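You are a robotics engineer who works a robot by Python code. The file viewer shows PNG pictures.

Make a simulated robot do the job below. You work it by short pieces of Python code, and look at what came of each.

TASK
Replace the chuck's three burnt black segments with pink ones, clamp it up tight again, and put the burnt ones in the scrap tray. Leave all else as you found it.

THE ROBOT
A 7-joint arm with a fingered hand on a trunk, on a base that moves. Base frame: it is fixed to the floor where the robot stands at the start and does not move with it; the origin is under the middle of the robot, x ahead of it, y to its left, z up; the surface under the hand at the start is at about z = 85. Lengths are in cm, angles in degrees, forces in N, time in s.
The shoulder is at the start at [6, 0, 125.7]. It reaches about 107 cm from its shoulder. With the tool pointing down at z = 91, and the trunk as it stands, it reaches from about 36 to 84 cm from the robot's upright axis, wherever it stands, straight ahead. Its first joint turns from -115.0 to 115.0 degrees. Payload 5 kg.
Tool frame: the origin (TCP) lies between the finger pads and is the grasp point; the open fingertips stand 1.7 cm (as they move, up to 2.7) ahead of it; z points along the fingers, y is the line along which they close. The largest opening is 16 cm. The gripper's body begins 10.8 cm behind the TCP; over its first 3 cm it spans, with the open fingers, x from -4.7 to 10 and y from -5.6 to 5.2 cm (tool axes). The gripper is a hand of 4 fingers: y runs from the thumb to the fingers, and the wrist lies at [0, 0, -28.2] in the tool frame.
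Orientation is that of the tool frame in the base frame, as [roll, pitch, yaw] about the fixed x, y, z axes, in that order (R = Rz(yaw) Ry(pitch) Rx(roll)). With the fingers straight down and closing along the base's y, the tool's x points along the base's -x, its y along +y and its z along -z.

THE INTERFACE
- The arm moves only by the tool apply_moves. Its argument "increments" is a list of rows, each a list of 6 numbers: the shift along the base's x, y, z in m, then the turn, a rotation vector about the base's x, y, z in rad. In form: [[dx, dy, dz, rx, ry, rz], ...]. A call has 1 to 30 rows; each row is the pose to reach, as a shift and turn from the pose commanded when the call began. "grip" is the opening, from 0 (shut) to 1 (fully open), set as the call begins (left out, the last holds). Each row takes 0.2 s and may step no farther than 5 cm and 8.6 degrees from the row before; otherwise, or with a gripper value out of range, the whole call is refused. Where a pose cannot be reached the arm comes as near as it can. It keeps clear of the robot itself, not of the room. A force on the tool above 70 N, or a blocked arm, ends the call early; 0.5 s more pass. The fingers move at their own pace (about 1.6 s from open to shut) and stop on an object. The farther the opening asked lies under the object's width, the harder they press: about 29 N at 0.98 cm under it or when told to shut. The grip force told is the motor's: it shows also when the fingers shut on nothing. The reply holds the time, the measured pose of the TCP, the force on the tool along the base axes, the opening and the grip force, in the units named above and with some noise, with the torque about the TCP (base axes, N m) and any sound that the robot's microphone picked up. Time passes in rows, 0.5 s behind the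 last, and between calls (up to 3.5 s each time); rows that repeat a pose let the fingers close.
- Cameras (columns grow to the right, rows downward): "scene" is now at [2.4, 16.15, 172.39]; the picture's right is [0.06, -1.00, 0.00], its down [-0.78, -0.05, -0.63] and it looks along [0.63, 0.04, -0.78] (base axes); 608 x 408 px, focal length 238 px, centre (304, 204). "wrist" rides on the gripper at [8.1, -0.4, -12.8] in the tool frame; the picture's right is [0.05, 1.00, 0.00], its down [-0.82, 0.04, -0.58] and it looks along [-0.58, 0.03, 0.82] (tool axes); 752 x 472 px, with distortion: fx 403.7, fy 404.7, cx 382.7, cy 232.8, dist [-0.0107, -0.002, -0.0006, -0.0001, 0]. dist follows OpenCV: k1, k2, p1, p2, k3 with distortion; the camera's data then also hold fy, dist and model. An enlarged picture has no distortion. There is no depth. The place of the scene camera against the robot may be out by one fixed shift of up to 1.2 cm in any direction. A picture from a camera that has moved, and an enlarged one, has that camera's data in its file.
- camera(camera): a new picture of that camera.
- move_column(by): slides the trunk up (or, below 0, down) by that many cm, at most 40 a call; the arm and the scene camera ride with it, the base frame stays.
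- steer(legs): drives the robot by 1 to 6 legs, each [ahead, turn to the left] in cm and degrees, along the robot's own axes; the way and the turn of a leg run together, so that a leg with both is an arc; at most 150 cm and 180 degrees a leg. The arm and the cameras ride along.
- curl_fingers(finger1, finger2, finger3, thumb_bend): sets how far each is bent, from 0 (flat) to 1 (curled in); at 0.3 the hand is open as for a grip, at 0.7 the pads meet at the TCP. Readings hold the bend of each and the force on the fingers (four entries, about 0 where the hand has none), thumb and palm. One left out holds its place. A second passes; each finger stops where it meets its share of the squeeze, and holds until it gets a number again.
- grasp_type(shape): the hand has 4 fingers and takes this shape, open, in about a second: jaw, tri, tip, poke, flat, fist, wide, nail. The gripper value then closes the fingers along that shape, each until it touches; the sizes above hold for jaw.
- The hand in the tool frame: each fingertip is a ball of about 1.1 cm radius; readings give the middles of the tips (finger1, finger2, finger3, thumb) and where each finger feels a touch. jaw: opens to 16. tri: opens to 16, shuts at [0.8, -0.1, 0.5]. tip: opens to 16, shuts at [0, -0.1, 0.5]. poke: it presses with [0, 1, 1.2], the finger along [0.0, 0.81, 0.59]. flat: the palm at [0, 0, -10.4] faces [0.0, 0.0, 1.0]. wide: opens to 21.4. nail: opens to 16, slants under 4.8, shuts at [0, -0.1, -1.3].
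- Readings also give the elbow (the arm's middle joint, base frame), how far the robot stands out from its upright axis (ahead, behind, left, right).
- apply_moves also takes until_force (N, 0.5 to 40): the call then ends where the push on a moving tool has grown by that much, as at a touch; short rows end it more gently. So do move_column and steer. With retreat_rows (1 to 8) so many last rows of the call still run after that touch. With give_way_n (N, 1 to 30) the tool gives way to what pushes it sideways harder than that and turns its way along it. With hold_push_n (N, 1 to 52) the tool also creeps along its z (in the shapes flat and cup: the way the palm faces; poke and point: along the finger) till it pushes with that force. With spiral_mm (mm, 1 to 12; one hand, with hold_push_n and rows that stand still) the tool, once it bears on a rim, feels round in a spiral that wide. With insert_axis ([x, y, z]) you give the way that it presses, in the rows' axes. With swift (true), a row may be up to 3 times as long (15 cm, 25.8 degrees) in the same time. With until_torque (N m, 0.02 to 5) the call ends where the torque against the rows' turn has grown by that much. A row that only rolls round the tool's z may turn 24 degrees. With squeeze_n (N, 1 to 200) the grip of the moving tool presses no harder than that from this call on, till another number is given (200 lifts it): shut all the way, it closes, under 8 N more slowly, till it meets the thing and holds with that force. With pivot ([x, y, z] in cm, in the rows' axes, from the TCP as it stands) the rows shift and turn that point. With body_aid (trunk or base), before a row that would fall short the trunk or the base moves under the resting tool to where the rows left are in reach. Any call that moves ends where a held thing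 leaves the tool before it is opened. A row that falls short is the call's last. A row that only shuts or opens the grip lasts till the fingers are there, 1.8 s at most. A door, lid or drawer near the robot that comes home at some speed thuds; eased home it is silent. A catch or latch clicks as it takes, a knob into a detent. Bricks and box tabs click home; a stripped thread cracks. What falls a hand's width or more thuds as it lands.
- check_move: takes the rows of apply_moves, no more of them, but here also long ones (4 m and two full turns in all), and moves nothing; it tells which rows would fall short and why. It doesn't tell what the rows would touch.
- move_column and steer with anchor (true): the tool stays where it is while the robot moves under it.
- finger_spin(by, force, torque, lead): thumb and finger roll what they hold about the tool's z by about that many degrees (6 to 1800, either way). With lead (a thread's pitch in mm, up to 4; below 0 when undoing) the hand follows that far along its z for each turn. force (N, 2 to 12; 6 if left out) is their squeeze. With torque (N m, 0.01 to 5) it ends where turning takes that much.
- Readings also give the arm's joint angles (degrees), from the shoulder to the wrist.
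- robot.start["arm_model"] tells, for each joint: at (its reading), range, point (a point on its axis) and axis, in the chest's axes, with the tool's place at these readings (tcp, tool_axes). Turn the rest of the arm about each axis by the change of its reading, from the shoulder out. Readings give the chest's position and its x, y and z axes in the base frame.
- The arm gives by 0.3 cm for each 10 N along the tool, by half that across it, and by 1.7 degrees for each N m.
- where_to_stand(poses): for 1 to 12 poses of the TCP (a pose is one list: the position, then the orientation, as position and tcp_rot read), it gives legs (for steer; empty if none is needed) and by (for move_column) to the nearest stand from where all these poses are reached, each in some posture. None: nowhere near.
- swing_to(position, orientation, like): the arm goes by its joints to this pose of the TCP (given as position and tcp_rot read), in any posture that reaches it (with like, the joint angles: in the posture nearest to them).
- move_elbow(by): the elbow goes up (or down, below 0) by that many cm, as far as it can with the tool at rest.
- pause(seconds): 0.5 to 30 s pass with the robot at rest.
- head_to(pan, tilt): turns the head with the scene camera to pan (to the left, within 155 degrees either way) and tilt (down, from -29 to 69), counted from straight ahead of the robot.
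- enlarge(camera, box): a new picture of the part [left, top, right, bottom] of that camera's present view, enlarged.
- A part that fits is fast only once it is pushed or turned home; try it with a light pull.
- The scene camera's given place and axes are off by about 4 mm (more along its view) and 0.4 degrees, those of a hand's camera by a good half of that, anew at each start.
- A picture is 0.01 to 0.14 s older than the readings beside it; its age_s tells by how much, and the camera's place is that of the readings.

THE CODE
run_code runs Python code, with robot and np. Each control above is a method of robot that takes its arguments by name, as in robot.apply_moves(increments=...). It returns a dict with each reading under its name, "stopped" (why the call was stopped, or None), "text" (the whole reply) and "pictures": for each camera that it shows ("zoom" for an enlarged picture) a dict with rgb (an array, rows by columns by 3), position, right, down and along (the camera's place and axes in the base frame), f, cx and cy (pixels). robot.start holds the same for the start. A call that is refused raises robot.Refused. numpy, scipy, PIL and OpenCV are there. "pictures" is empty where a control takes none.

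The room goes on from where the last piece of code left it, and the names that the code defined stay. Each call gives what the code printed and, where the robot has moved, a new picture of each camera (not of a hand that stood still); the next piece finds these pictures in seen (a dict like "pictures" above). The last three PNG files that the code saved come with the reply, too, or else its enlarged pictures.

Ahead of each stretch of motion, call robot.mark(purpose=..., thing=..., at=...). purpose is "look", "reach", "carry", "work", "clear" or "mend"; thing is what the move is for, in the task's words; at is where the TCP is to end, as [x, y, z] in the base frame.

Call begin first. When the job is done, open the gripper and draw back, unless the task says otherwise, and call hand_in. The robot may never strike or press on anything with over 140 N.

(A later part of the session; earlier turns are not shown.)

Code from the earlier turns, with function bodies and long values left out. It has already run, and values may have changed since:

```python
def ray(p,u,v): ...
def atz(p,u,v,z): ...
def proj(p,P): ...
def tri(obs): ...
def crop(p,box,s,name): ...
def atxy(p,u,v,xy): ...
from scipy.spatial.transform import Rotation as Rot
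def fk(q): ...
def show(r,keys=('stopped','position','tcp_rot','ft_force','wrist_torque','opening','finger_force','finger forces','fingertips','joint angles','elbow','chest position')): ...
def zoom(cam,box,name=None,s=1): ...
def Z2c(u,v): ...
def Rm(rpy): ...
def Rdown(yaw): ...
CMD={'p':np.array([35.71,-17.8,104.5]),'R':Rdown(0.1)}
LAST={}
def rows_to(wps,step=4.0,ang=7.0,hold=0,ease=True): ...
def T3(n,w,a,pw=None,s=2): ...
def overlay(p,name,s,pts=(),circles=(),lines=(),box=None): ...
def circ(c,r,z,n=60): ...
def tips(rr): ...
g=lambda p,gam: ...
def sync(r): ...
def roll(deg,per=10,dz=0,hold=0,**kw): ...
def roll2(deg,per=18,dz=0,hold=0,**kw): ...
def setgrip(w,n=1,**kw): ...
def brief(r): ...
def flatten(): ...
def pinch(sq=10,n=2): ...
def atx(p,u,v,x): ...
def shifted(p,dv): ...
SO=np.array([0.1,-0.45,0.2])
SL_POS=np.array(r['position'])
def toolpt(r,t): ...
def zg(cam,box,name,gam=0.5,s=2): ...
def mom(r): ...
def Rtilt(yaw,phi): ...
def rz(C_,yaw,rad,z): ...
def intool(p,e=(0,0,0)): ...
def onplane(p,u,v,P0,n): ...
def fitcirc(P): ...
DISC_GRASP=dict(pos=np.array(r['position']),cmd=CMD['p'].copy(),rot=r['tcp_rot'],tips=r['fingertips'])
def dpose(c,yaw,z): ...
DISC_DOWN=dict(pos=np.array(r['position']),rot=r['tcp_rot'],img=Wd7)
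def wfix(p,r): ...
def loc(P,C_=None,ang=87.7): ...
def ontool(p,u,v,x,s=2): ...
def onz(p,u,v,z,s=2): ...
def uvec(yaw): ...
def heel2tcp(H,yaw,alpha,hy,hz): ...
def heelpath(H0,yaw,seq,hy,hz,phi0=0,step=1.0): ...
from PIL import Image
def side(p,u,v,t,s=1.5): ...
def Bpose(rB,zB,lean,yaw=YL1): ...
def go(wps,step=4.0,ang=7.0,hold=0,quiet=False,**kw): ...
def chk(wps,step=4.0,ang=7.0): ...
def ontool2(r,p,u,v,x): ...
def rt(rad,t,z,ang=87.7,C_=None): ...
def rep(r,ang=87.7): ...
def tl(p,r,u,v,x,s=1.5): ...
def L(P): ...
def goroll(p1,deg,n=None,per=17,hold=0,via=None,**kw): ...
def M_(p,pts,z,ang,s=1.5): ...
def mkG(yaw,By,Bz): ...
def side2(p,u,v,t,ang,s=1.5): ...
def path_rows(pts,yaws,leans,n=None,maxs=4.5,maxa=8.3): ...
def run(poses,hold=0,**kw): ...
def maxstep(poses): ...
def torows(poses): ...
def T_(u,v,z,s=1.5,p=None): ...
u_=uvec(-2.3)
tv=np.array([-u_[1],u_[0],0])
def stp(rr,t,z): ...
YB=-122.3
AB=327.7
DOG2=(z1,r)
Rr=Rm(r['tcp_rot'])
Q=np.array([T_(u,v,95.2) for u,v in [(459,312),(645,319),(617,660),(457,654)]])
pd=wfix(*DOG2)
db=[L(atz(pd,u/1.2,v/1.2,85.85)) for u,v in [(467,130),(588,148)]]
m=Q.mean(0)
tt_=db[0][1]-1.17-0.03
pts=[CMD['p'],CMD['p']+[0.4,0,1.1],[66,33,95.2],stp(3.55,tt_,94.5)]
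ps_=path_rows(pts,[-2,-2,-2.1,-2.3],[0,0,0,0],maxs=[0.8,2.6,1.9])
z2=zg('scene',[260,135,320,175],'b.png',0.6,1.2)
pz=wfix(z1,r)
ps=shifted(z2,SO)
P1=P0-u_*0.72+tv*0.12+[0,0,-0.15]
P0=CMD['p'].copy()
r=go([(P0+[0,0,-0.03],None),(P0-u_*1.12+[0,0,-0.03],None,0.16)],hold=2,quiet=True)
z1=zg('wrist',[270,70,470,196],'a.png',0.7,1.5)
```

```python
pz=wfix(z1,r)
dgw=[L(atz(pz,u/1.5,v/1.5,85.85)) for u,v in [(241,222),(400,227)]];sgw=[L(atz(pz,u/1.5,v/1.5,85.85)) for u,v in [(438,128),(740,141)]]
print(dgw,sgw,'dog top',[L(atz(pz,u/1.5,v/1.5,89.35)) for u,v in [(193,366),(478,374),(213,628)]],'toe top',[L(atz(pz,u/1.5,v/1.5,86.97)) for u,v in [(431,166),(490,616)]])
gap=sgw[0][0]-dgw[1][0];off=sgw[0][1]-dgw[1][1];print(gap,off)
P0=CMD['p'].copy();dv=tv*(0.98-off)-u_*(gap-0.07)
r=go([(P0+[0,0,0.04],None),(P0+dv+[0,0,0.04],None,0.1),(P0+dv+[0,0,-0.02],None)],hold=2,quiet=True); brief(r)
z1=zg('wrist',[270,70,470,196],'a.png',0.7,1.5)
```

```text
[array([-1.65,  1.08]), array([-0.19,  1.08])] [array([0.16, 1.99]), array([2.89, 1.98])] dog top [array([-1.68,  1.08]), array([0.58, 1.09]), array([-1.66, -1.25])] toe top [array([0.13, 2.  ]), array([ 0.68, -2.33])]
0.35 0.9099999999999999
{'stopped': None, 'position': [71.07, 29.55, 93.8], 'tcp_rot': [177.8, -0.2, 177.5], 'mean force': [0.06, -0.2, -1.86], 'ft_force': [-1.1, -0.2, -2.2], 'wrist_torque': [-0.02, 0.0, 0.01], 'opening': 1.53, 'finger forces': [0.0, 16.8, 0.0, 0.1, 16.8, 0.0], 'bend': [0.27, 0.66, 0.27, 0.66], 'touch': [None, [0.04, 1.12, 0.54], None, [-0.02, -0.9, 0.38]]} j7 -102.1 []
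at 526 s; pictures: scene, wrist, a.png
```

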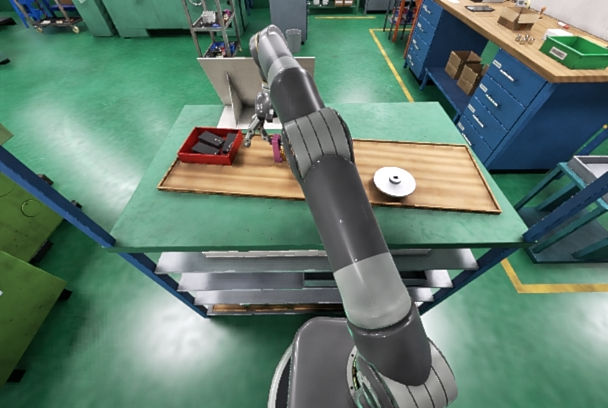

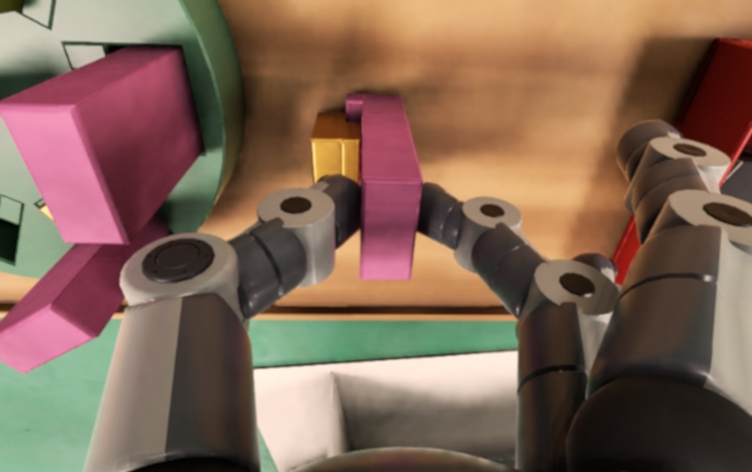

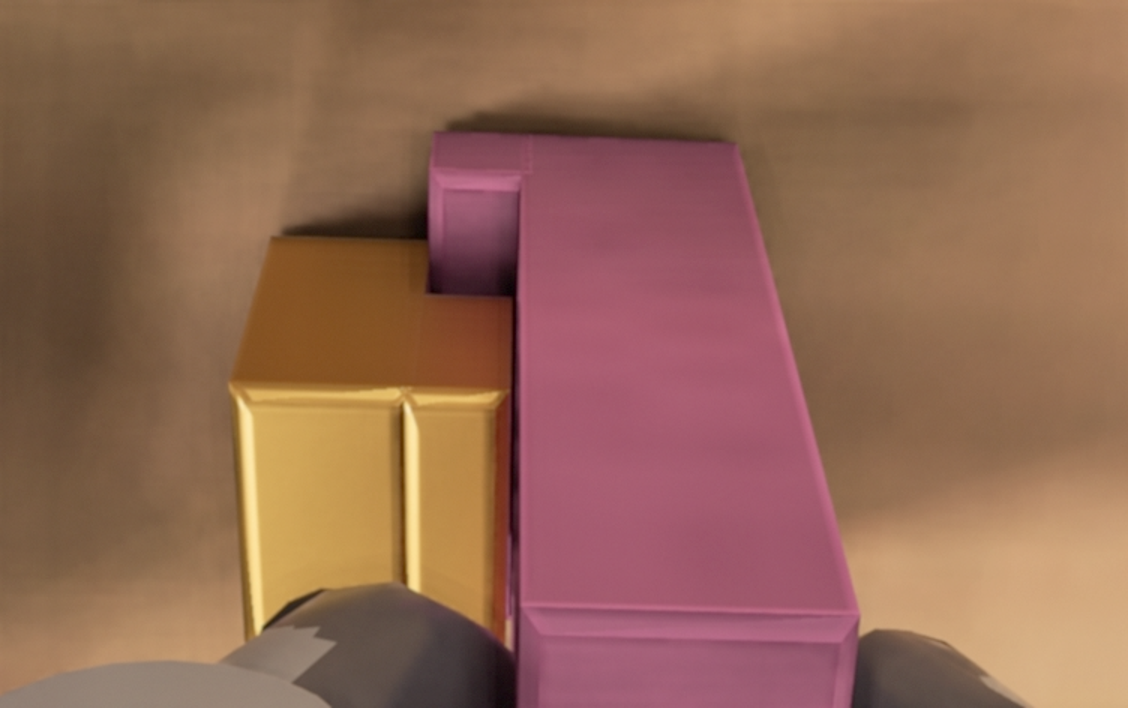

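```python
robot.mark(purpose='reach',thing='pink segment 3 together with its dog',at=[float(x) for x in stp(2.2,0,89.4)])
r=robot.curl_fingers(finger2=0.645,thumb_bend=0.50); print(r['fingertips'],r['position'],CMD['p'])
P0=CMD['p'].copy()
P1=P0+u_*0.55; P1[2]=89.42
r=go([(P0+u_*0.55+[0,0,-1.3],Rtilt(-2.5,0),0.8),(P1,None,1.2)],hold=2,quiet=True); brief(r); print(r['fingertips'])
z1=zg('wrist',[210,90,490,266],'a.png',0.8,1.5)
```

```text
[[2.96, 9.56, 0.41], [0.0, 2.26, 0.57], [-2.99, 9.41, 0.44], [-0.02, -5.14, 0.39]] [71.07, 29.58, 93.77] [71.02 29.54 93.74]
{'stopped': None, 'position': [71.17, 29.93, 89.41], 'tcp_rot': [-179.9, 0.0, 177.6], 'mean force': [0.08, 0.0, -0.34], 'ft_force': [0.3, -1.3, 0.0], 'wrist_torque': [-0.01, 0.05, 0.0], 'opening': 13.54, 'finger forces': [0.1, 0.0, 0.1, 0.1, 0.1, 0.1], 'bend': [0.27, 0.64, 0.27, 0.5]} j7 -98.7 []
[[2.96, 9.56, 0.41], [0.0, 2.26, 0.57], [-2.99, 9.41, 0.44], [0.04, -5.19, 0.42]]
at 528 s; pictures: scene, wrist, a.png
```

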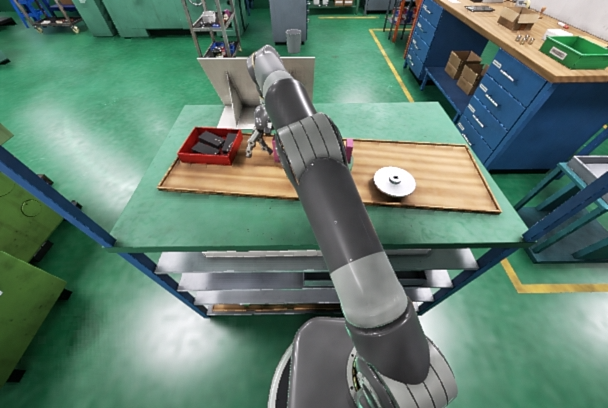

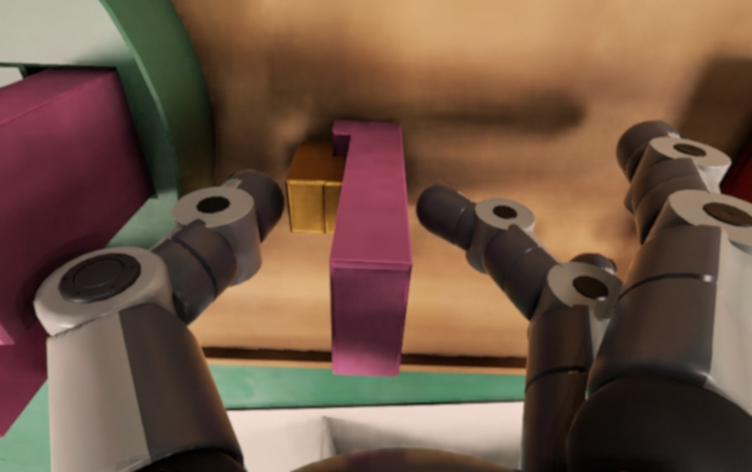

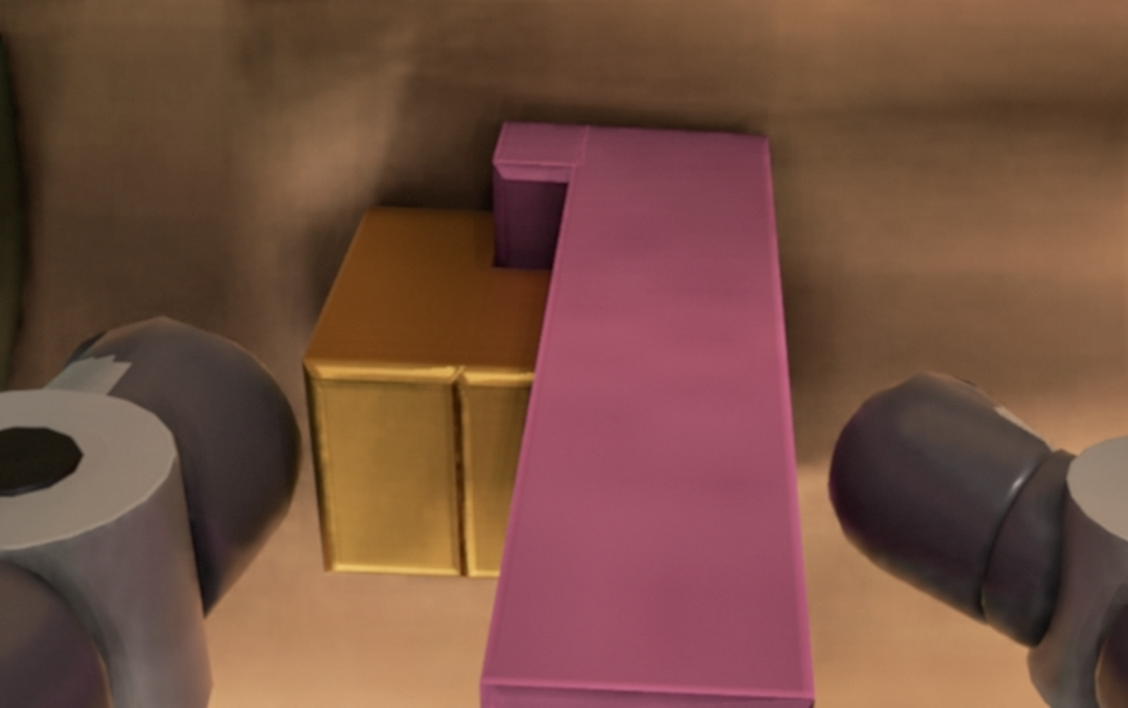

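```python
r=go([(CMD['p']+tv*0.13+u_*0.03,None)],quiet=True)
r=setgrip(0,n=2,squeeze_n=22); r=robot.pause(seconds=1.0); brief(r); print(r['fingertips'])
z1=zg('wrist',[210,90,490,266],'b.png',0.8,1.2); SW2=(z1,r)
assert r['finger forces'][1]>17
robot.mark(purpose='carry',thing='pink segment 3 with its dog into the back pocket',at=[float(x) for x in rt(8.2,-0.15,91.6,AB)])
P0=CMD['p'].copy()
pts=[P0,P0+[0,0.1,1.5],P0+[-0.1,0.3,7],[71.3,27.3,101.0],[72.7,17,101.4],rt(8.15,0.4,101.1,AB),rt(8.2,-0.15,98.0,AB),rt(8.2,-0.15,94.2,AB)]
ps_=path_rows(pts,[-2.5,-2.5,-6,-28,-78,YB+6,YB,YB],[0]*8,maxs=[0.9,2.8,3,3,3,2.2,1.6],maxa=8.4);print(len(ps_),maxstep(ps_))
c=robot.check_move(increments=torows(ps_))['text'];print(c)
if 'every row' in c:
    r=run(ps_,hold=2); rep(r,AB)
    z1=zg('wrist',[270,90,430,190],'a.png',0.5,1.5)
```

```text
{'stopped': None, 'position': [71.01, 30.01, 89.31], 'tcp_rot': [-180.0, 0.0, 177.6], 'mean force': [-0.02, -1.13, -0.97], 'ft_force': [-0.2, -0.9, -2.0], 'wrist_torque': [0.05, -0.01, 0.0], 'opening': 3.68, 'finger forces': [0.0, 20.0, 0.0, 0.1, 20.8, 0.0], 'bend': [0.2, 0.69, 0.21, 0.53], 'touch': [None, [-0.05, 0.63, 0.66], None, [0.01, -3.55, 0.44]]} j7 -98.4 []
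[[3.0, 10.22, 0.02], [0.01, 1.42, 0.61], [-3.04, 10.27, 0.15], [0.01, -4.56, 0.36]]
21 (np.float64(2.9761494515528053), np.float64(8.229401607938847))
every row is in reach
fingertips at the last pose, as now bent (base frame): [[84.8, 5.1, 93.9], [75.9, 7.2, 93.6], [81.6, 0.0, 93.9], [70.8, 10.4, 93.9]]
TCP [ 8.34 -0.21] 94.18 [-179.8, 0.0, 57.8] stopped False F [0.06, 0.07, -3.7] T [-0.01, -0.02, 0.01] ff [0.0, 20.1, 0.0, 0.0, 20.1, 0.0] open 3.65
   f2 [0.01, 1.42, 0.61] [ 9.76 -0.19] 93.57  touch [ 9.06 -0.2 ] 93.55 d=[-0.6   0.36 -0.02]
   th [0.01, -4.56, 0.36] [ 3.78 -0.2 ] 93.84  touch [ 4.6 -0.2] 93.84 d=[ 0.69 -0.44  0.01]
at 536 s; pictures: scene, wrist, b.png, a.png
```

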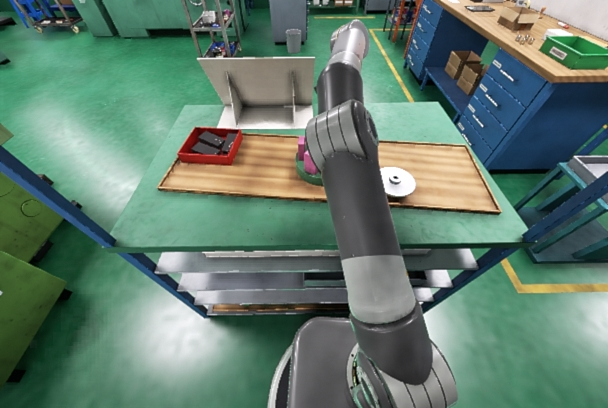

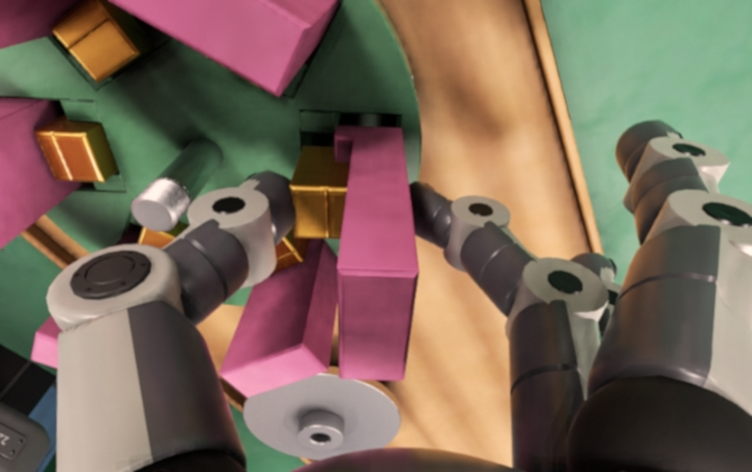

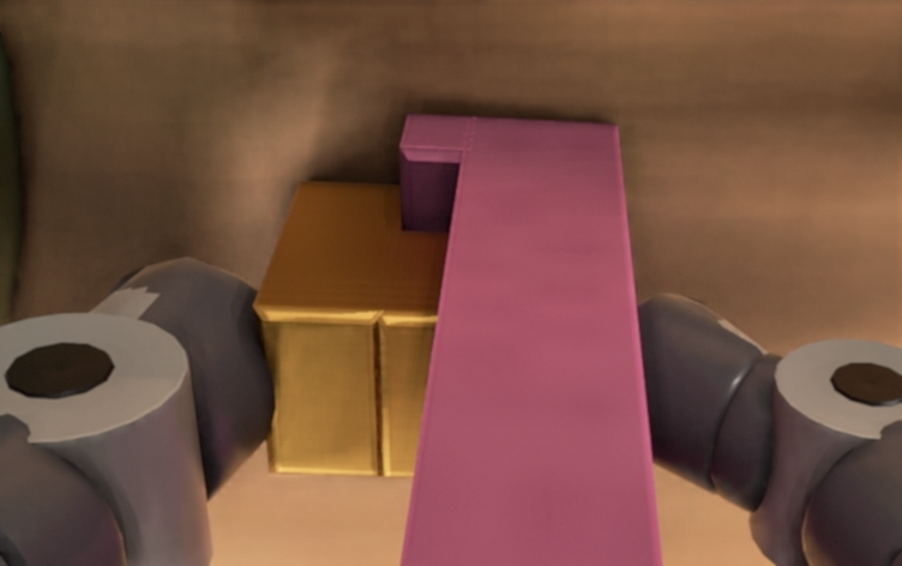

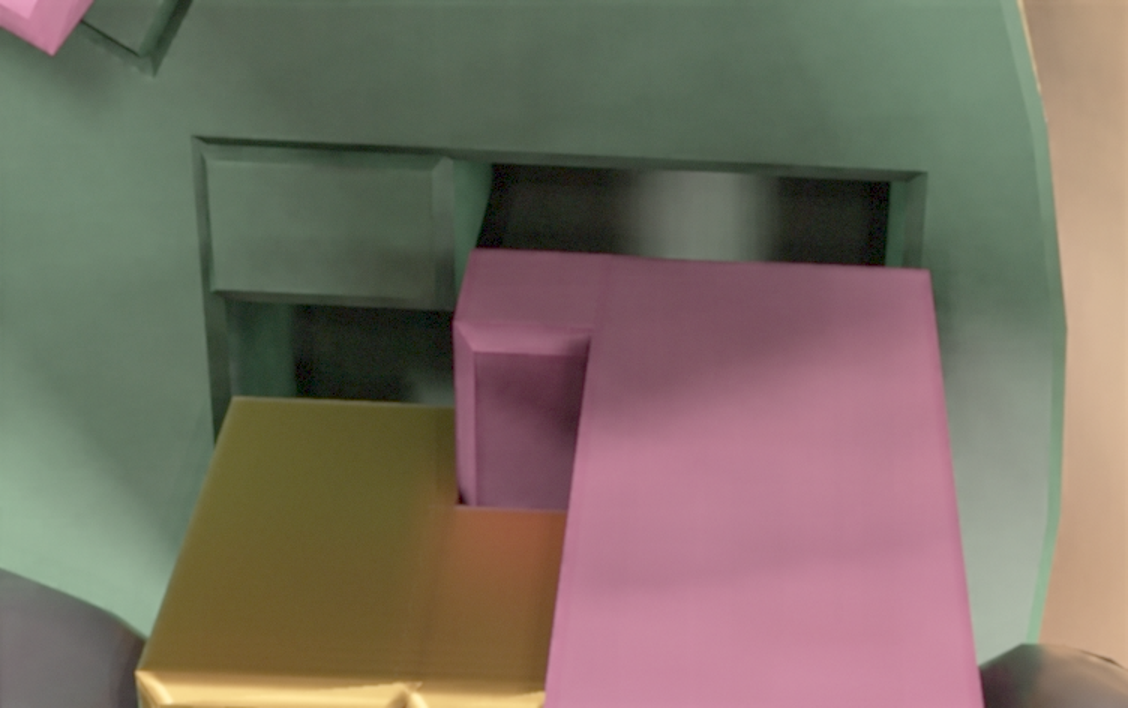

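```python
pz=wfix(z1,r);z0=89.8+0.07
print('pocket',M_(pz,[(191,135),(929,172)],z0,AB),'slot/step',M_(pz,[(228,302),(452,312),(454,160),(908,183)],z0-0.1,AB))
for h in (0.7,0.86,1.0):
    print(h,'seg',M_(pz,[(478,249),(930,269)],z0+h,AB),'dog',M_(pz,[(232,396),(455,405)],z0+h,AB))
```

```text
pocket [(4.31, 2.07), (8.77, 2.09)] slot/step [(4.45, 0.99), (5.85, 1.0), (5.88, 1.97), (8.65, 1.99)]
0.7 seg [(6.1, 1.72), (8.78, 1.75)] dog [(4.59, 0.71), (5.95, 0.73)]
0.86 seg [(6.12, 1.78), (8.77, 1.81)] dog [(4.62, 0.78), (5.97, 0.8)]
1.0 seg [(6.13, 1.84), (8.76, 1.86)] dog [(4.65, 0.84), (5.98, 0.86)]
at 536 s; pictures: none, as the robot has not moved
```

```python
uB=uvec(YB);tB=np.array([-uB[1],uB[0],0])
P0=CMD['p'].copy(); P1=P0+tB*0.13-uB*0.16
Rn=Rot.from_rotvec([0,0,np.radians(-0.3)])*CMD['R']
r=go([(P1+[0,0,-0.45],Rn,0.2),(P1+[0,0,-1.3],None,0.12),(P1+[0,0,-2.45],None,0.25)],until_force=6,quiet=True); rep(r,AB); print(r['stopped'])
z1=zg('wrist',[260,95,440,208],'a.png',0.5,1.5)
```

```text
TCP [ 8.18 -0.09] 91.76 [-179.9, -0.1, 57.3] stopped False F [2.1, -0.3, -2.6] T [-0.02, -0.11, -0.03] ff [0.0, 21.3, 0.1, 0.0, 19.2, 0.1] open 3.6
   f2 [0.01, 1.42, 0.61] [ 9.6  -0.09] 91.15  touch [ 8.84 -0.16] 91.23 d=[-0.68  0.34  0.08]
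   th [-0.03, -4.5, 0.38] [ 3.68 -0.09] 91.39  touch [ 4.52 -0.04] 91.39 d=[ 0.73 -0.41 -0.  ]
None
at 542 s; pictures: scene, wrist, a.png
```

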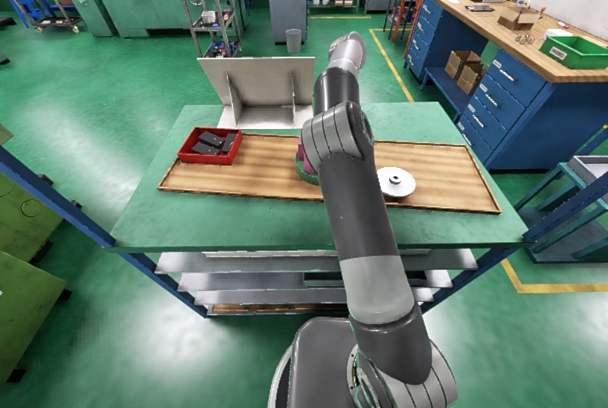

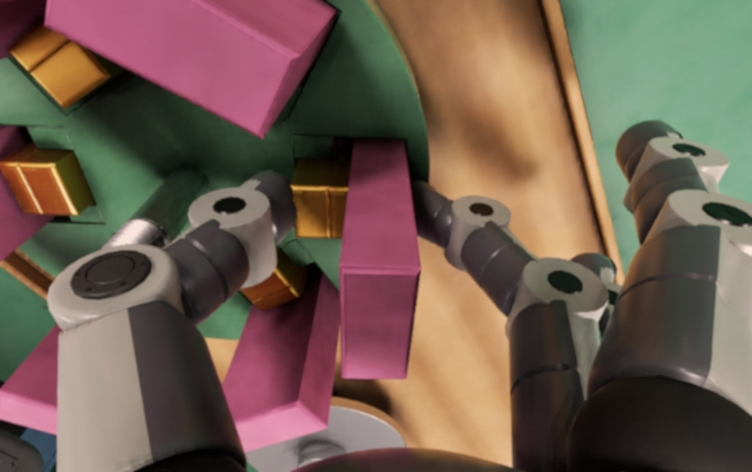

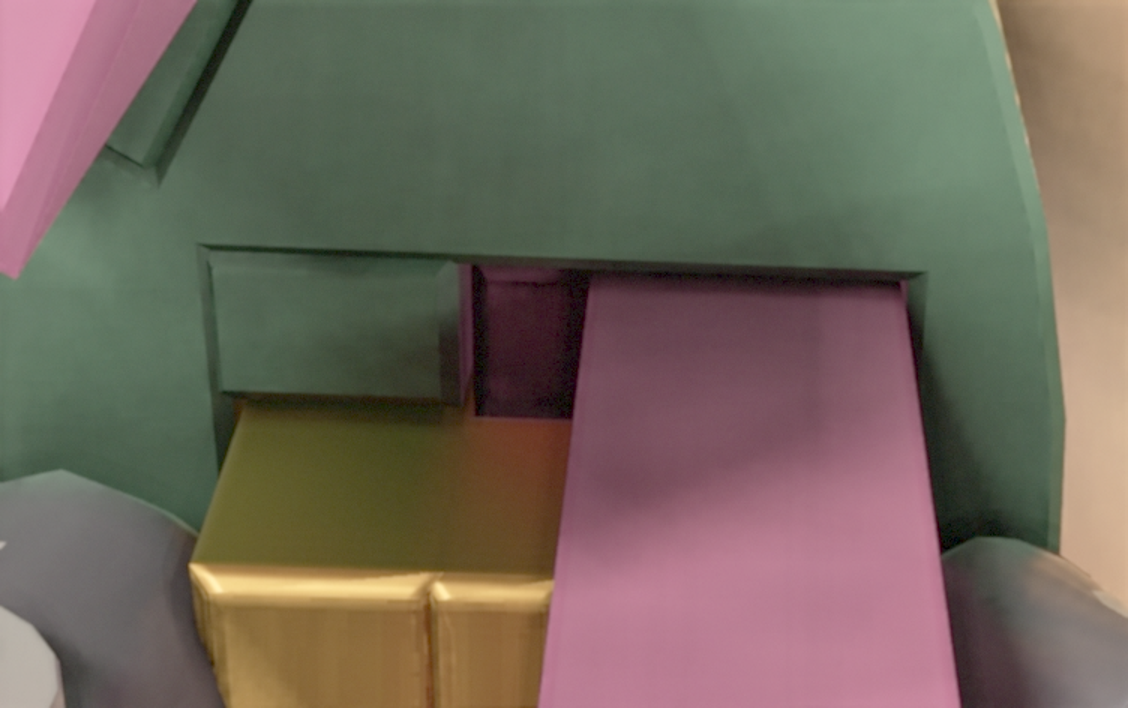

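```python
robot.mark(purpose='clear',thing='pink segment 3 in the back pocket',at=[float(x) for x in rt(8.5,0,99.6,AB)])
r=robot.curl_fingers(finger2=0.65,thumb_bend=0.533); rep(r,AB)
P0=CMD['p'].copy()
r=go([(P0+uB*0.2+[0,0,0.4],None),(P0+uB*0.3+[0,0,2.3],None,1.0)],hold=1,quiet=True); rep(r,AB)
z1=zg('wrist',[150,70,470,271],'a.png',0.5,1.5)
print(DISC_DOWN,DISC_GRASP,SL_POS)
```

```text
TCP [ 7.93 -0.12] 91.83 [-179.7, -0.3, 57.3] stopped False F [0.73, -0.28, -0.65] T [0.01, 0.02, -0.02] ff [0.0, 0.0, 0.0, 0.0, 0.7, 0.0] open 12.74
   f2 [-0.05, 1.97, 0.6] [ 9.9  -0.18] 91.22 
   th [-0.04, -4.57, 0.35] [ 3.36 -0.13] 91.5  touch [ 4.42 -0.07] 90.90 d=[ 0.92 -0.52 -0.61]
TCP [ 8.45 -0.06] 94.06 [-179.9, -0.2, 57.2] stopped False F [-0.2, 0.3, 1.1] T [0.0, -0.01, 0.04] ff [0.1, 0.0, 0.0, 0.0, 0.0, 0.0] open 13.0
   f2 [-0.05, 1.97, 0.6] [10.42 -0.13] 93.46 
   th [0.06, -4.69, 0.51] [3.76 0.04] 93.56 
{'pos': array([ 61.2 , -10.3 ,  89.89]), 'rot': [-170.2, 0.1, 100.0], 'img': {'position': array([ 61.65,  -1.98, 102.49]), 'right': array([ 0.96,  0.22, -0.17]), 'down': array([ 0.28, -0.78,  0.56]), 'along': array([-0.01, -0.59, -0.81]), 'f': 719.6, 'cx': 362.7, 'cy': 276.2, 'age_s': 0.044, 'rgb': array([[[34, 18,  9],
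        [31, 15,  6],
        [28, 12,  5],
        ...,
        [38, 22, 13],
        [35, 20, 11],
        [34, 20, 11]],

       [[36, 20,  9],
        [32, 17,  7],
        [27, 12,  5],
        ...,
        [36, 20, 11],
        [36, 21, 12],
        [35, 21, 12]],

       [[37, 19,  8],
        [32, 16,  6],
        [28, 13,  5],
        ...,
        [35, 19,  9],
        [36, 21, 12],
        [34, 20, 11]],

       ...,

       [[32, 28, 26],
        [32, 28, 26],
        [33, 29, 28],
        ...,
        [30, 22, 17],
        [29, 21, 17],
        [28, 21, 17]],

       [[32, 29, 27],
        [32, 29, 27],
        [32, 28, 27],
        ...,
        [31, 23, 18],
        [30, 22, 18],
        [28, 21, 18]],

       [[31, 28, 26],
        [32, 29, 27],
        [31, 28, 26],
        ...,
        [31, 23, 18],
        [29, 21, 17],
        [27, 21, 18]]], shape=(472, 752, 3), dtype=uint8)}} {'pos': array([69.22, 14.49, 92.5 ]), 'cmd': array([69.16, 14.52, 92.5 ]), 'rot': [-170.5, 0.1, 147.8], 'tips': [[2.99, 10.28, 0.15], [-0.01, 4.92, 0.58], [-2.95, 10.53, -0.02], [0.06, -5.31, 0.36]]} [ 58.53 -10.47  88.94]
at 544 s; pictures: scene, wrist, a.png
```

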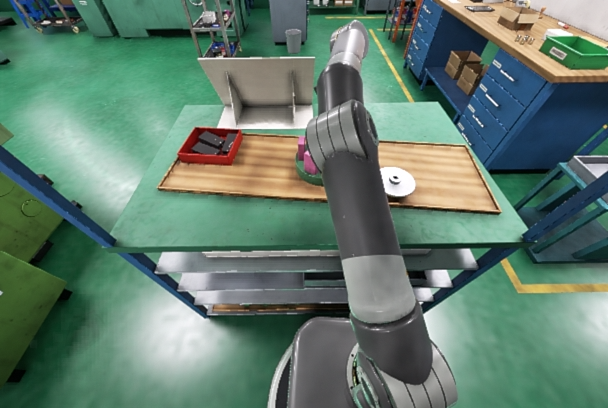

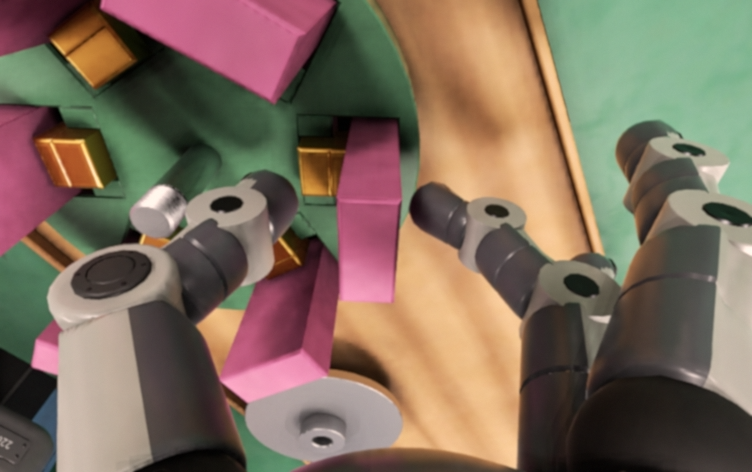

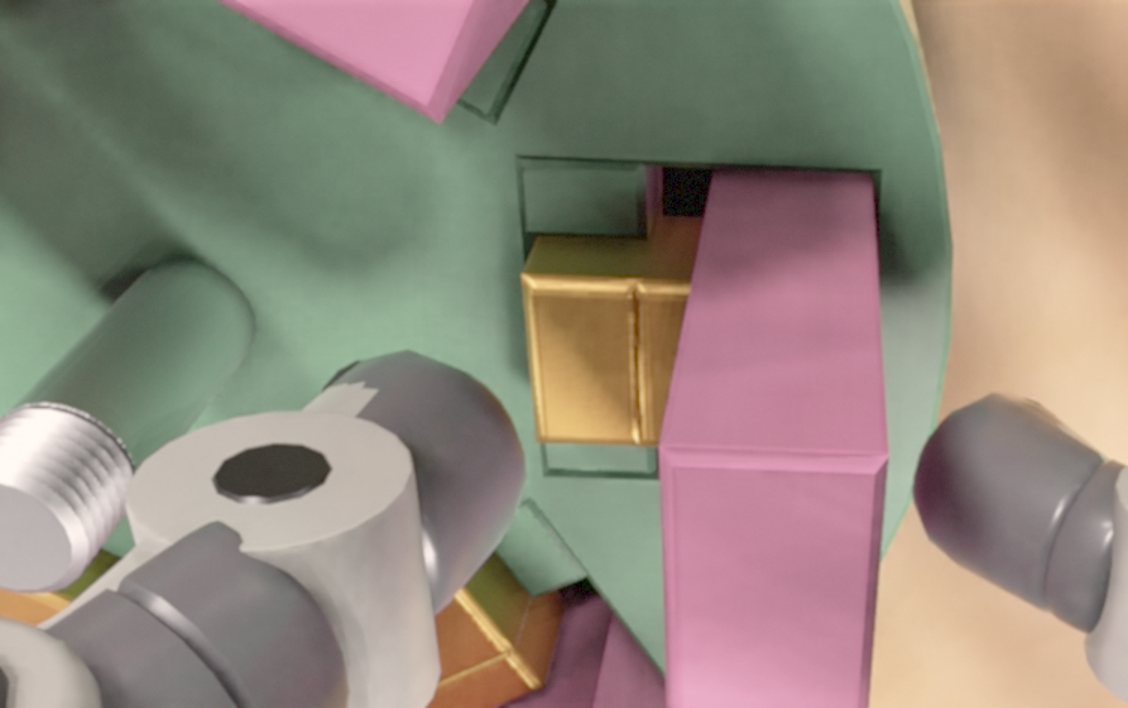

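```python
robot.mark(purpose='reach',thing='steel clamp disc',at=[61.2,-10.3,89.8])
P0=CMD['p'].copy()
r=go([(P0+[0,0,5.4],None,2.0)],quiet=True)
pts=[CMD['p'],[71,2,99.6],[64,-7.5,97.5],[61.2,-10.3,93.5]]
ps_=path_rows(pts,[YB-0.3,-108,-87,-80],[0,1,7,9.7],maxs=[3,3.2,2.0],maxa=8.4);print(len(ps_),maxstep(ps_))
r=run(ps_,hold=2,grip=9.8/16,squeeze_n=200); brief(r); print(r['fingertips'])
z1=zg('wrist',[130,60,560,330],'a.png',0.7,1.5)
z2=zg('scene',[285,118,365,190],'b.png',0.6,1.5)
Image.fromarray(g(DISC_DOWN['img'],0.7)).save('c.png')
```

```text
9 (np.float64(3.5393107503434598), np.float64(6.086508343571238))
{'stopped': None, 'position': [61.12, -10.31, 93.46], 'tcp_rot': [-170.3, 0.1, 100.1], 'mean force': [-0.06, -0.17, -0.33], 'ft_force': [0.1, 0.1, 0.8], 'wrist_torque': [-0.04, 0.0, -0.01], 'opening': 9.75, 'finger forces': [0.0, 0.0, 0.0, 0.0, 0.0, 0.0], 'bend': [0.02, 0.46, 0.01, 0.47]} j7 -61.2 []
[[3.08, 12.48, -1.5], [-0.04, 5.87, 0.7], [-3.01, 12.49, -1.42], [0.05, -6.06, 0.47]]
at 547 s; pictures: scene, wrist, a.png, b.png, c.png
```

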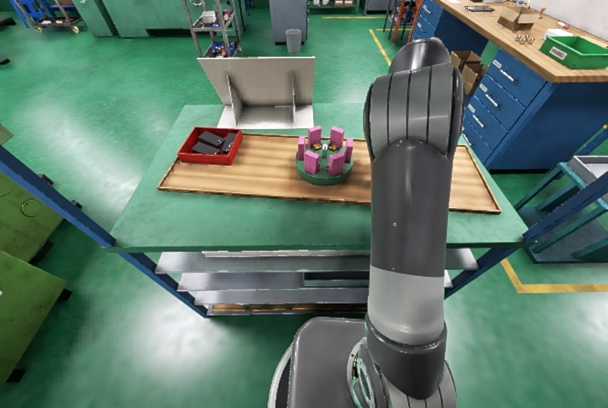

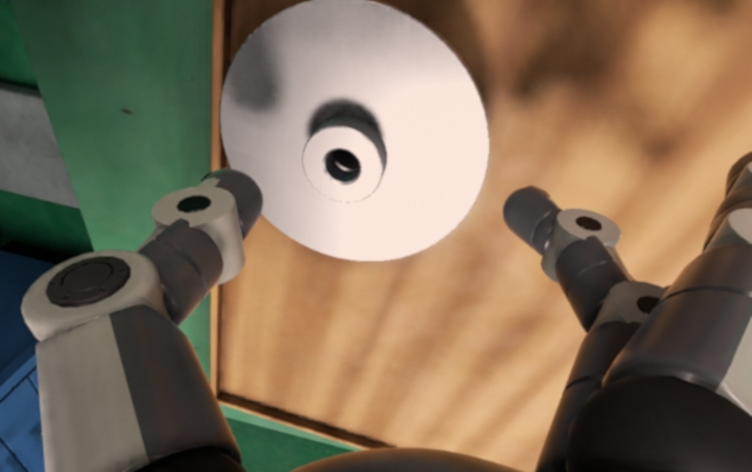

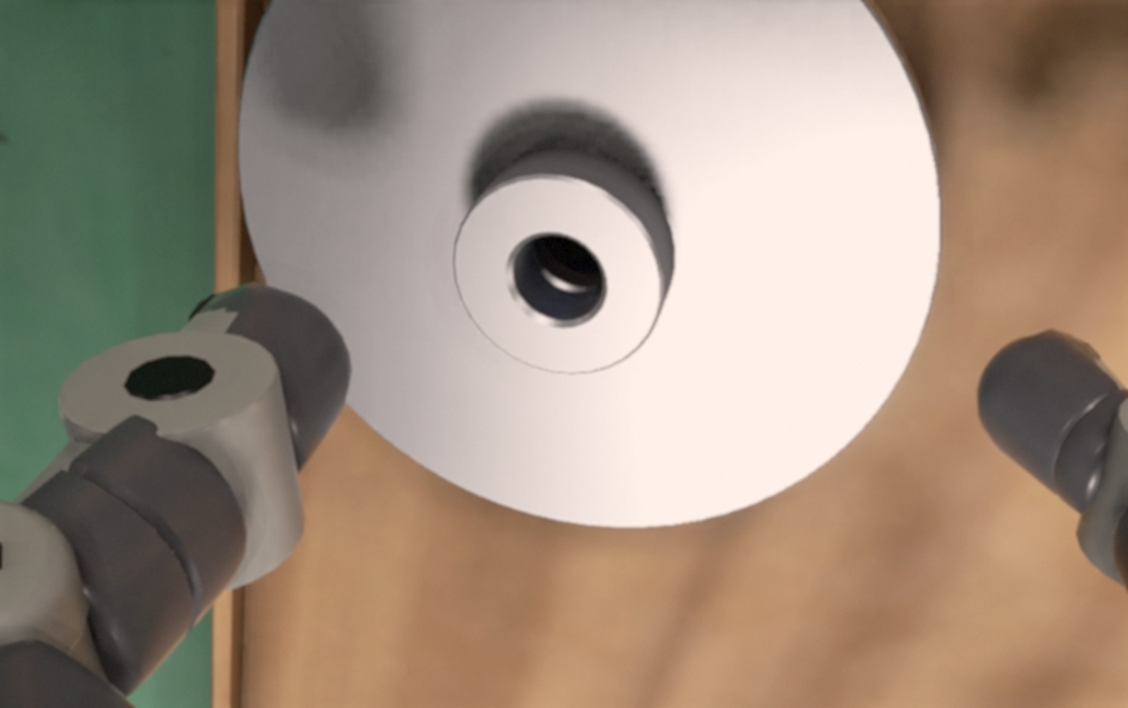

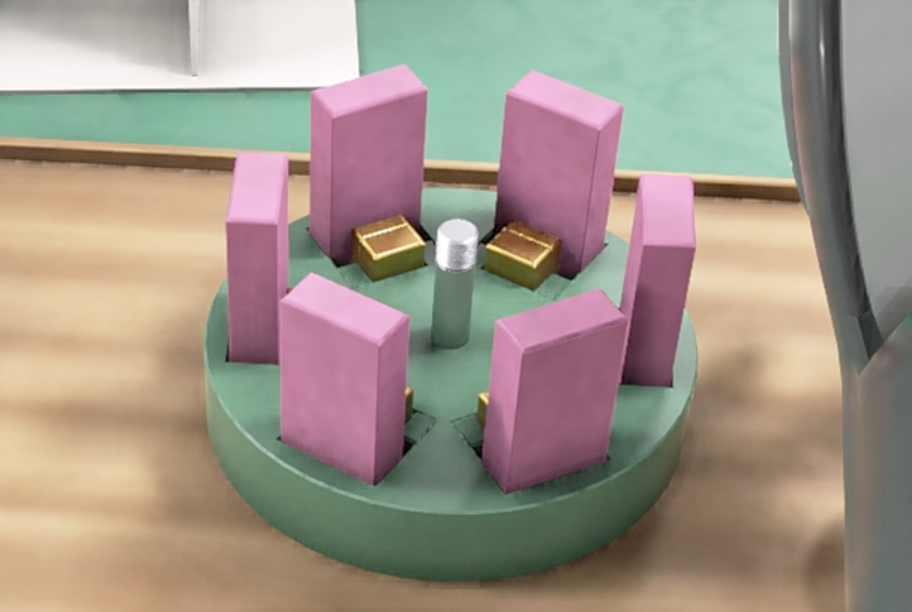

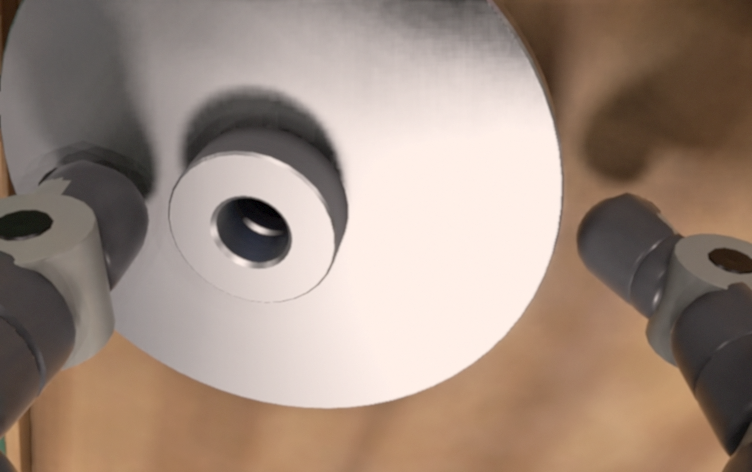

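```python
from PIL import Image
pw=robot.camera(camera='wrist')['pictures']['wrist']
Image.fromarray(g(pw,0.6)).save('w.png')
ps=robot.camera(camera='scene')['pictures']['scene']
Image.fromarray(ps['rgb']).resize((1216,816),Image.BICUBIC).save('s.png')
d=DISC_DOWN['img']
print(type(d), d.keys() if isinstance(d,dict) else getattr(d,'shape',None))
if isinstance(d,dict):
    print({k:v for k,v in d.items() if k!='rgb'})
    Image.fromarray(g(d,0.6)).save('d.png')
print({k:v for k,v in pw.items() if k!='rgb'})
print(LAST['r']['text'])
```

```text
<class 'dict'> dict_keys(['position', 'right', 'down', 'along', 'f', 'cx', 'cy', 'age_s', 'rgb'])
{'position': array([ 61.65,  -1.98, 102.49]), 'right': array([ 0.96,  0.22, -0.17]), 'down': array([ 0.28, -0.78,  0.56]), 'along': array([-0.01, -0.59, -0.81]), 'f': 719.6, 'cx': 362.7, 'cy': 276.2, 'age_s': 0.044}
{'position': array([ 61.19,  -1.92, 106.17]), 'right': array([ 0.96,  0.22, -0.17]), 'down': array([ 0.28, -0.78,  0.56]), 'along': array([-0.01, -0.59, -0.81]), 'f': 403.7, 'cx': 382.7, 'cy': 232.8, 'fy': 404.7, 'dist': array([-0.01, -0.  , -0.  , -0.  ,  0.  ]), 'model': 'radial', 'age_s': 0.027}
clock: 547.5
position: [61.12, -10.31, 93.46]
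tcp_rot: [-170.3, 0.1, 100.1]
ft_force: [0.1, 0.1, 0.8]
mean force: [-0.06, -0.17, -0.33]
wrist_torque: [-0.04, 0.0, -0.01]
opening: 9.75
finger_force: 0.1
shape: tip
bend: [0.02, 0.46, 0.01, 0.47]
finger forces: [0.0, 0.0, 0.0, 0.0, 0.0, 0.0]
fingertips: [[3.08, 12.48, -1.5], [-0.04, 5.87, 0.7], [-3.01, 12.49, -1.42], [0.05, -6.06, 0.47]]
joint angles: [-15.3, 32.7, -36.5, 80.0, -15.8, 98.3, -61.2]
elbow: [29.65, 3.96, 128.8]
joints allow a turn about the tool's z of: [310.0, -120.0]
trunk travel left (down, up): [-58.9, 40.1]
robot x, y, heading: [0.41, 0.02, 0.0]
stands out: [75.6, 30.2, 34.5, 34.5]
chest position: [0.05, 0.09, 97.92]
chest axes: [[1.0, 0.0, 0.0], [0.0, 1.0, -0.0002], [0.0, 0.0002, 1.0]]
head pan, tilt: [3.4, 51.2]
at 547 s; pictures: w.png, s.png, d.png
```

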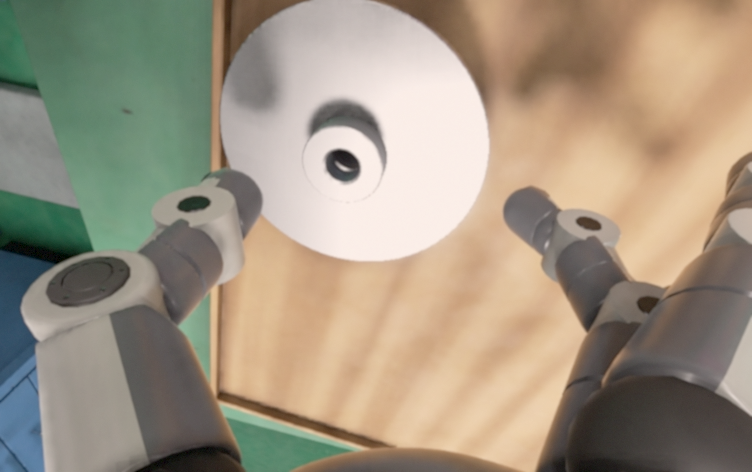

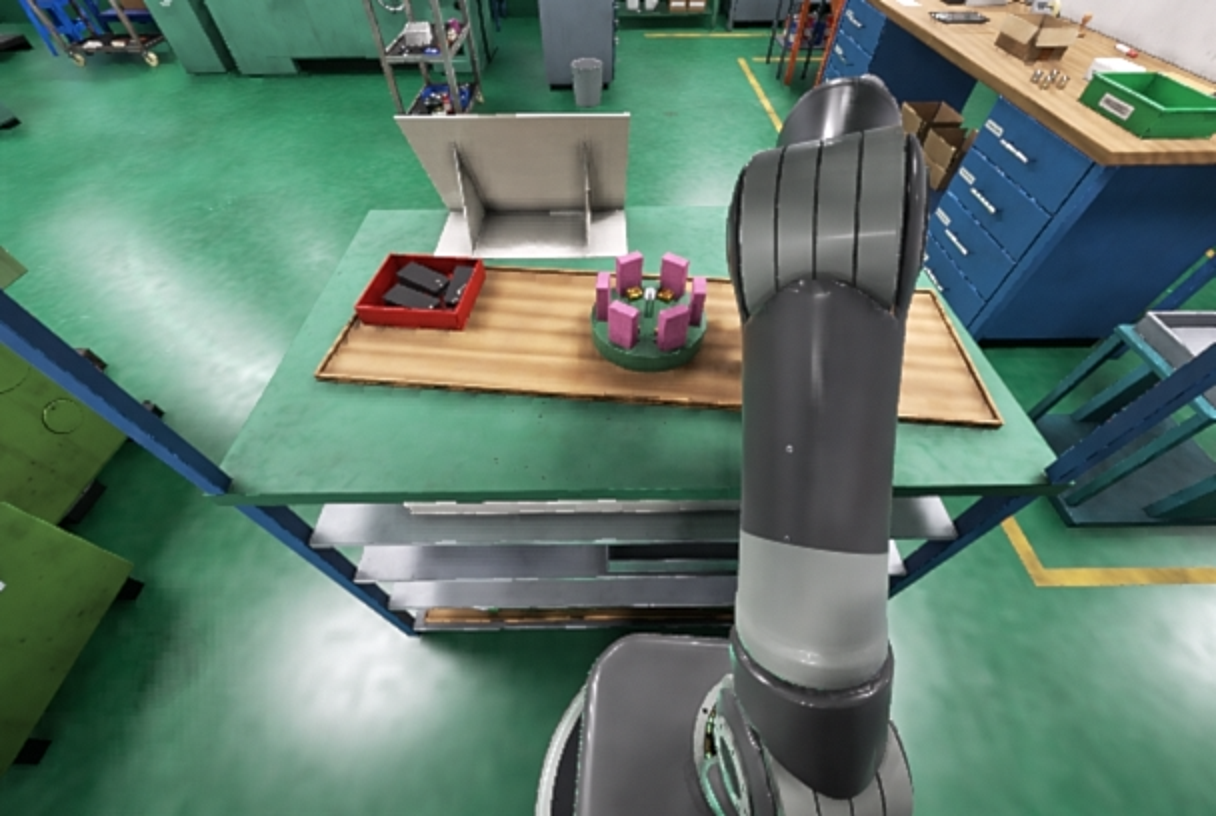

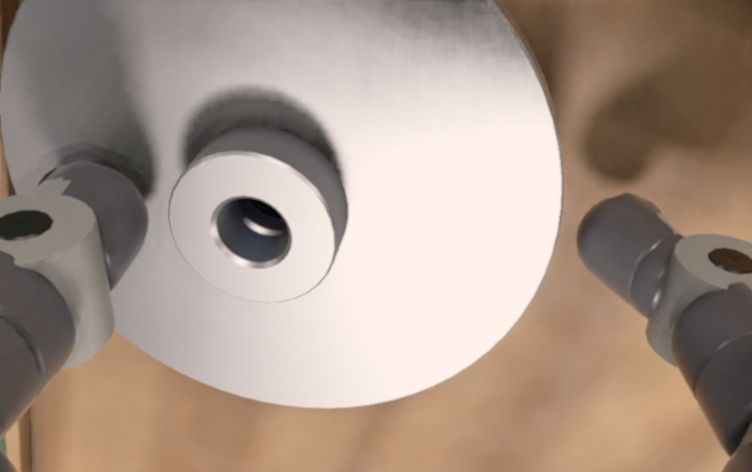

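```python
P=[robot.camera(camera='wrist')['pictures']['wrist']['position'] for i in range(6)]
print(np.round(P,2), np.mean(P,0))
z1=zg('wrist',[200,0,520,280],'z.png',1.3,1.5)
print({k:v for k,v in z1.items() if k!='rgb'}, z1['rgb'].shape)
print('release: hole', atz(d,251,232,90.3), 'hub top', atz(d,252,226,90.3))
```

```text
[[ 61.19  -1.92 106.17]
 [ 61.19  -1.92 106.17]
 [ 61.19  -1.92 106.17]
 [ 61.19  -1.92 106.17]
 [ 61.19  -1.92 106.17]
 [ 61.19  -1.92 106.17]] [ 61.19  -1.92 106.17]
{'position': array([ 61.19,  -1.92, 106.17]), 'right': array([ 0.96,  0.22, -0.17]), 'down': array([ 0.28, -0.78,  0.56]), 'along': array([-0.01, -0.59, -0.81]), 'f': 678.4, 'cx': 414.4, 'cy': 392.1, 'age_s': 0.027} (472, 752, 3)
release: hole [ 58.99 -10.56  90.3 ] hub top [ 58.99 -10.4   90.3 ]
at 547 s; pictures: z.png
```

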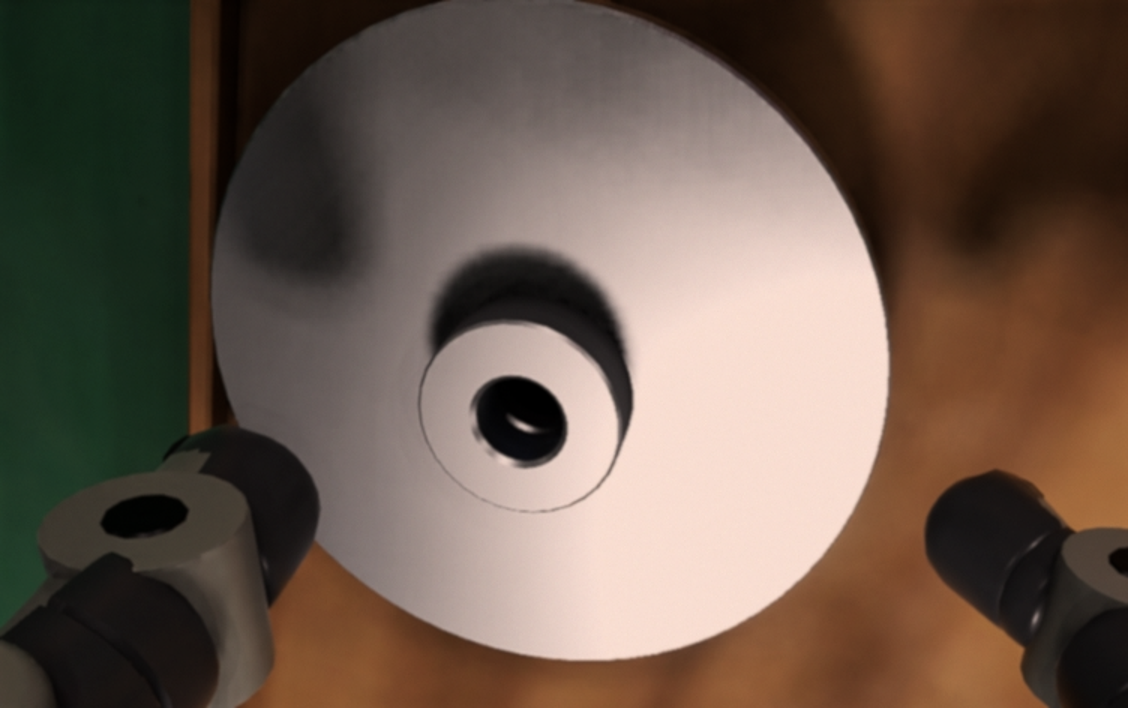

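```python
def camfix(p,pos=None,R=None):
    pos=CMD['p'] if pos is None else pos; R=CMD['R'] if R is None else R
    q=dict(p); q['position']=np.array(pos)+R.apply([8.1,-0.4,-12.8]); return q
zc=camfix(z1)
print(zc['position'])
print('now hole',atz(zc,518/1.5,421/1.5,90.3))
dc=camfix(d,np.array([61.2,-10.3,89.89]))
print(dc['position'],'then hole',atz(dc,251,232,90.3))
rim=np.array([[213,300],[260,130],[400,20],[750,95],[860,240],[888,370],[850,520],[750,620],[600,660],[450,630],[330,555]])/1.5
pts=np.array([atz(zc,u,v,88.9) for u,v in rim])
print(fitcirc(pts[:,:2]) if 1 else '')
rim0=np.array([[2,130],[20,30],[540,100],[562,200],[540,295],[470,370],[330,408],[200,378],[130,345]])
pts0=np.array([atz(dc,u,v,88.9) for u,v in rim0])
print(fitcirc(pts0[:,:2]))
u=uvec(-80);print(u)
```

```text
[ 61.53  -2.02 106.18]
now hole [ 58.85 -10.68  90.3 ]
[ 61.53  -2.02 102.57] then hole [ 58.85 -10.65  90.3 ]
[ 58.89 -10.76   6.38]
[ 58.92 -10.78   6.32]
[0.98 0.17 0.  ]
at 547 s; pictures: none, as the robot has not moved
```

```python
robot.mark(purpose='reach',thing='steel clamp disc',at=[61.2,-10.3,89.6])
r=go([(np.array([61.2,-10.3,90.3]),None,1.6)],quiet=True)
r=go([(np.array([61.2,-10.3,89.6]),None,0.35)],hold=1,quiet=True,until_force=2.0)
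brief(r);print(r['fingertips'])
z2=zg('wrist',[180,75,602,340],'z.png',1.0,1.5)
zc=camfix(z2)
print({k:v for k,v in z2.items() if k!='rgb'})
```

```text
{'stopped': None, 'position': [61.21, -10.31, 89.7], 'tcp_rot': [-170.3, 0.1, 99.9], 'ft_force': [0.2, 0.0, 0.1], 'wrist_torque': [-0.01, -0.02, -0.01], 'opening': 9.75, 'finger forces': [0.1, 0.0, 0.0, 0.0, 0.2, 0.0], 'bend': [0.02, 0.46, 0.01, 0.47]} j7 -59.7 []
[[3.08, 12.48, -1.5], [-0.04, 5.87, 0.7], [-3.01, 12.49, -1.42], [0.05, -6.06, 0.47]]
{'position': array([ 61.19,  -2.09, 102.34]), 'right': array([ 0.96,  0.22, -0.17]), 'down': array([ 0.28, -0.78,  0.56]), 'along': array([-0.01, -0.59, -0.81]), 'f': 716.2, 'cx': 360.9, 'cy': 280.5, 'age_s': 0.036}
at 549 s; pictures: scene, wrist, z.png
```

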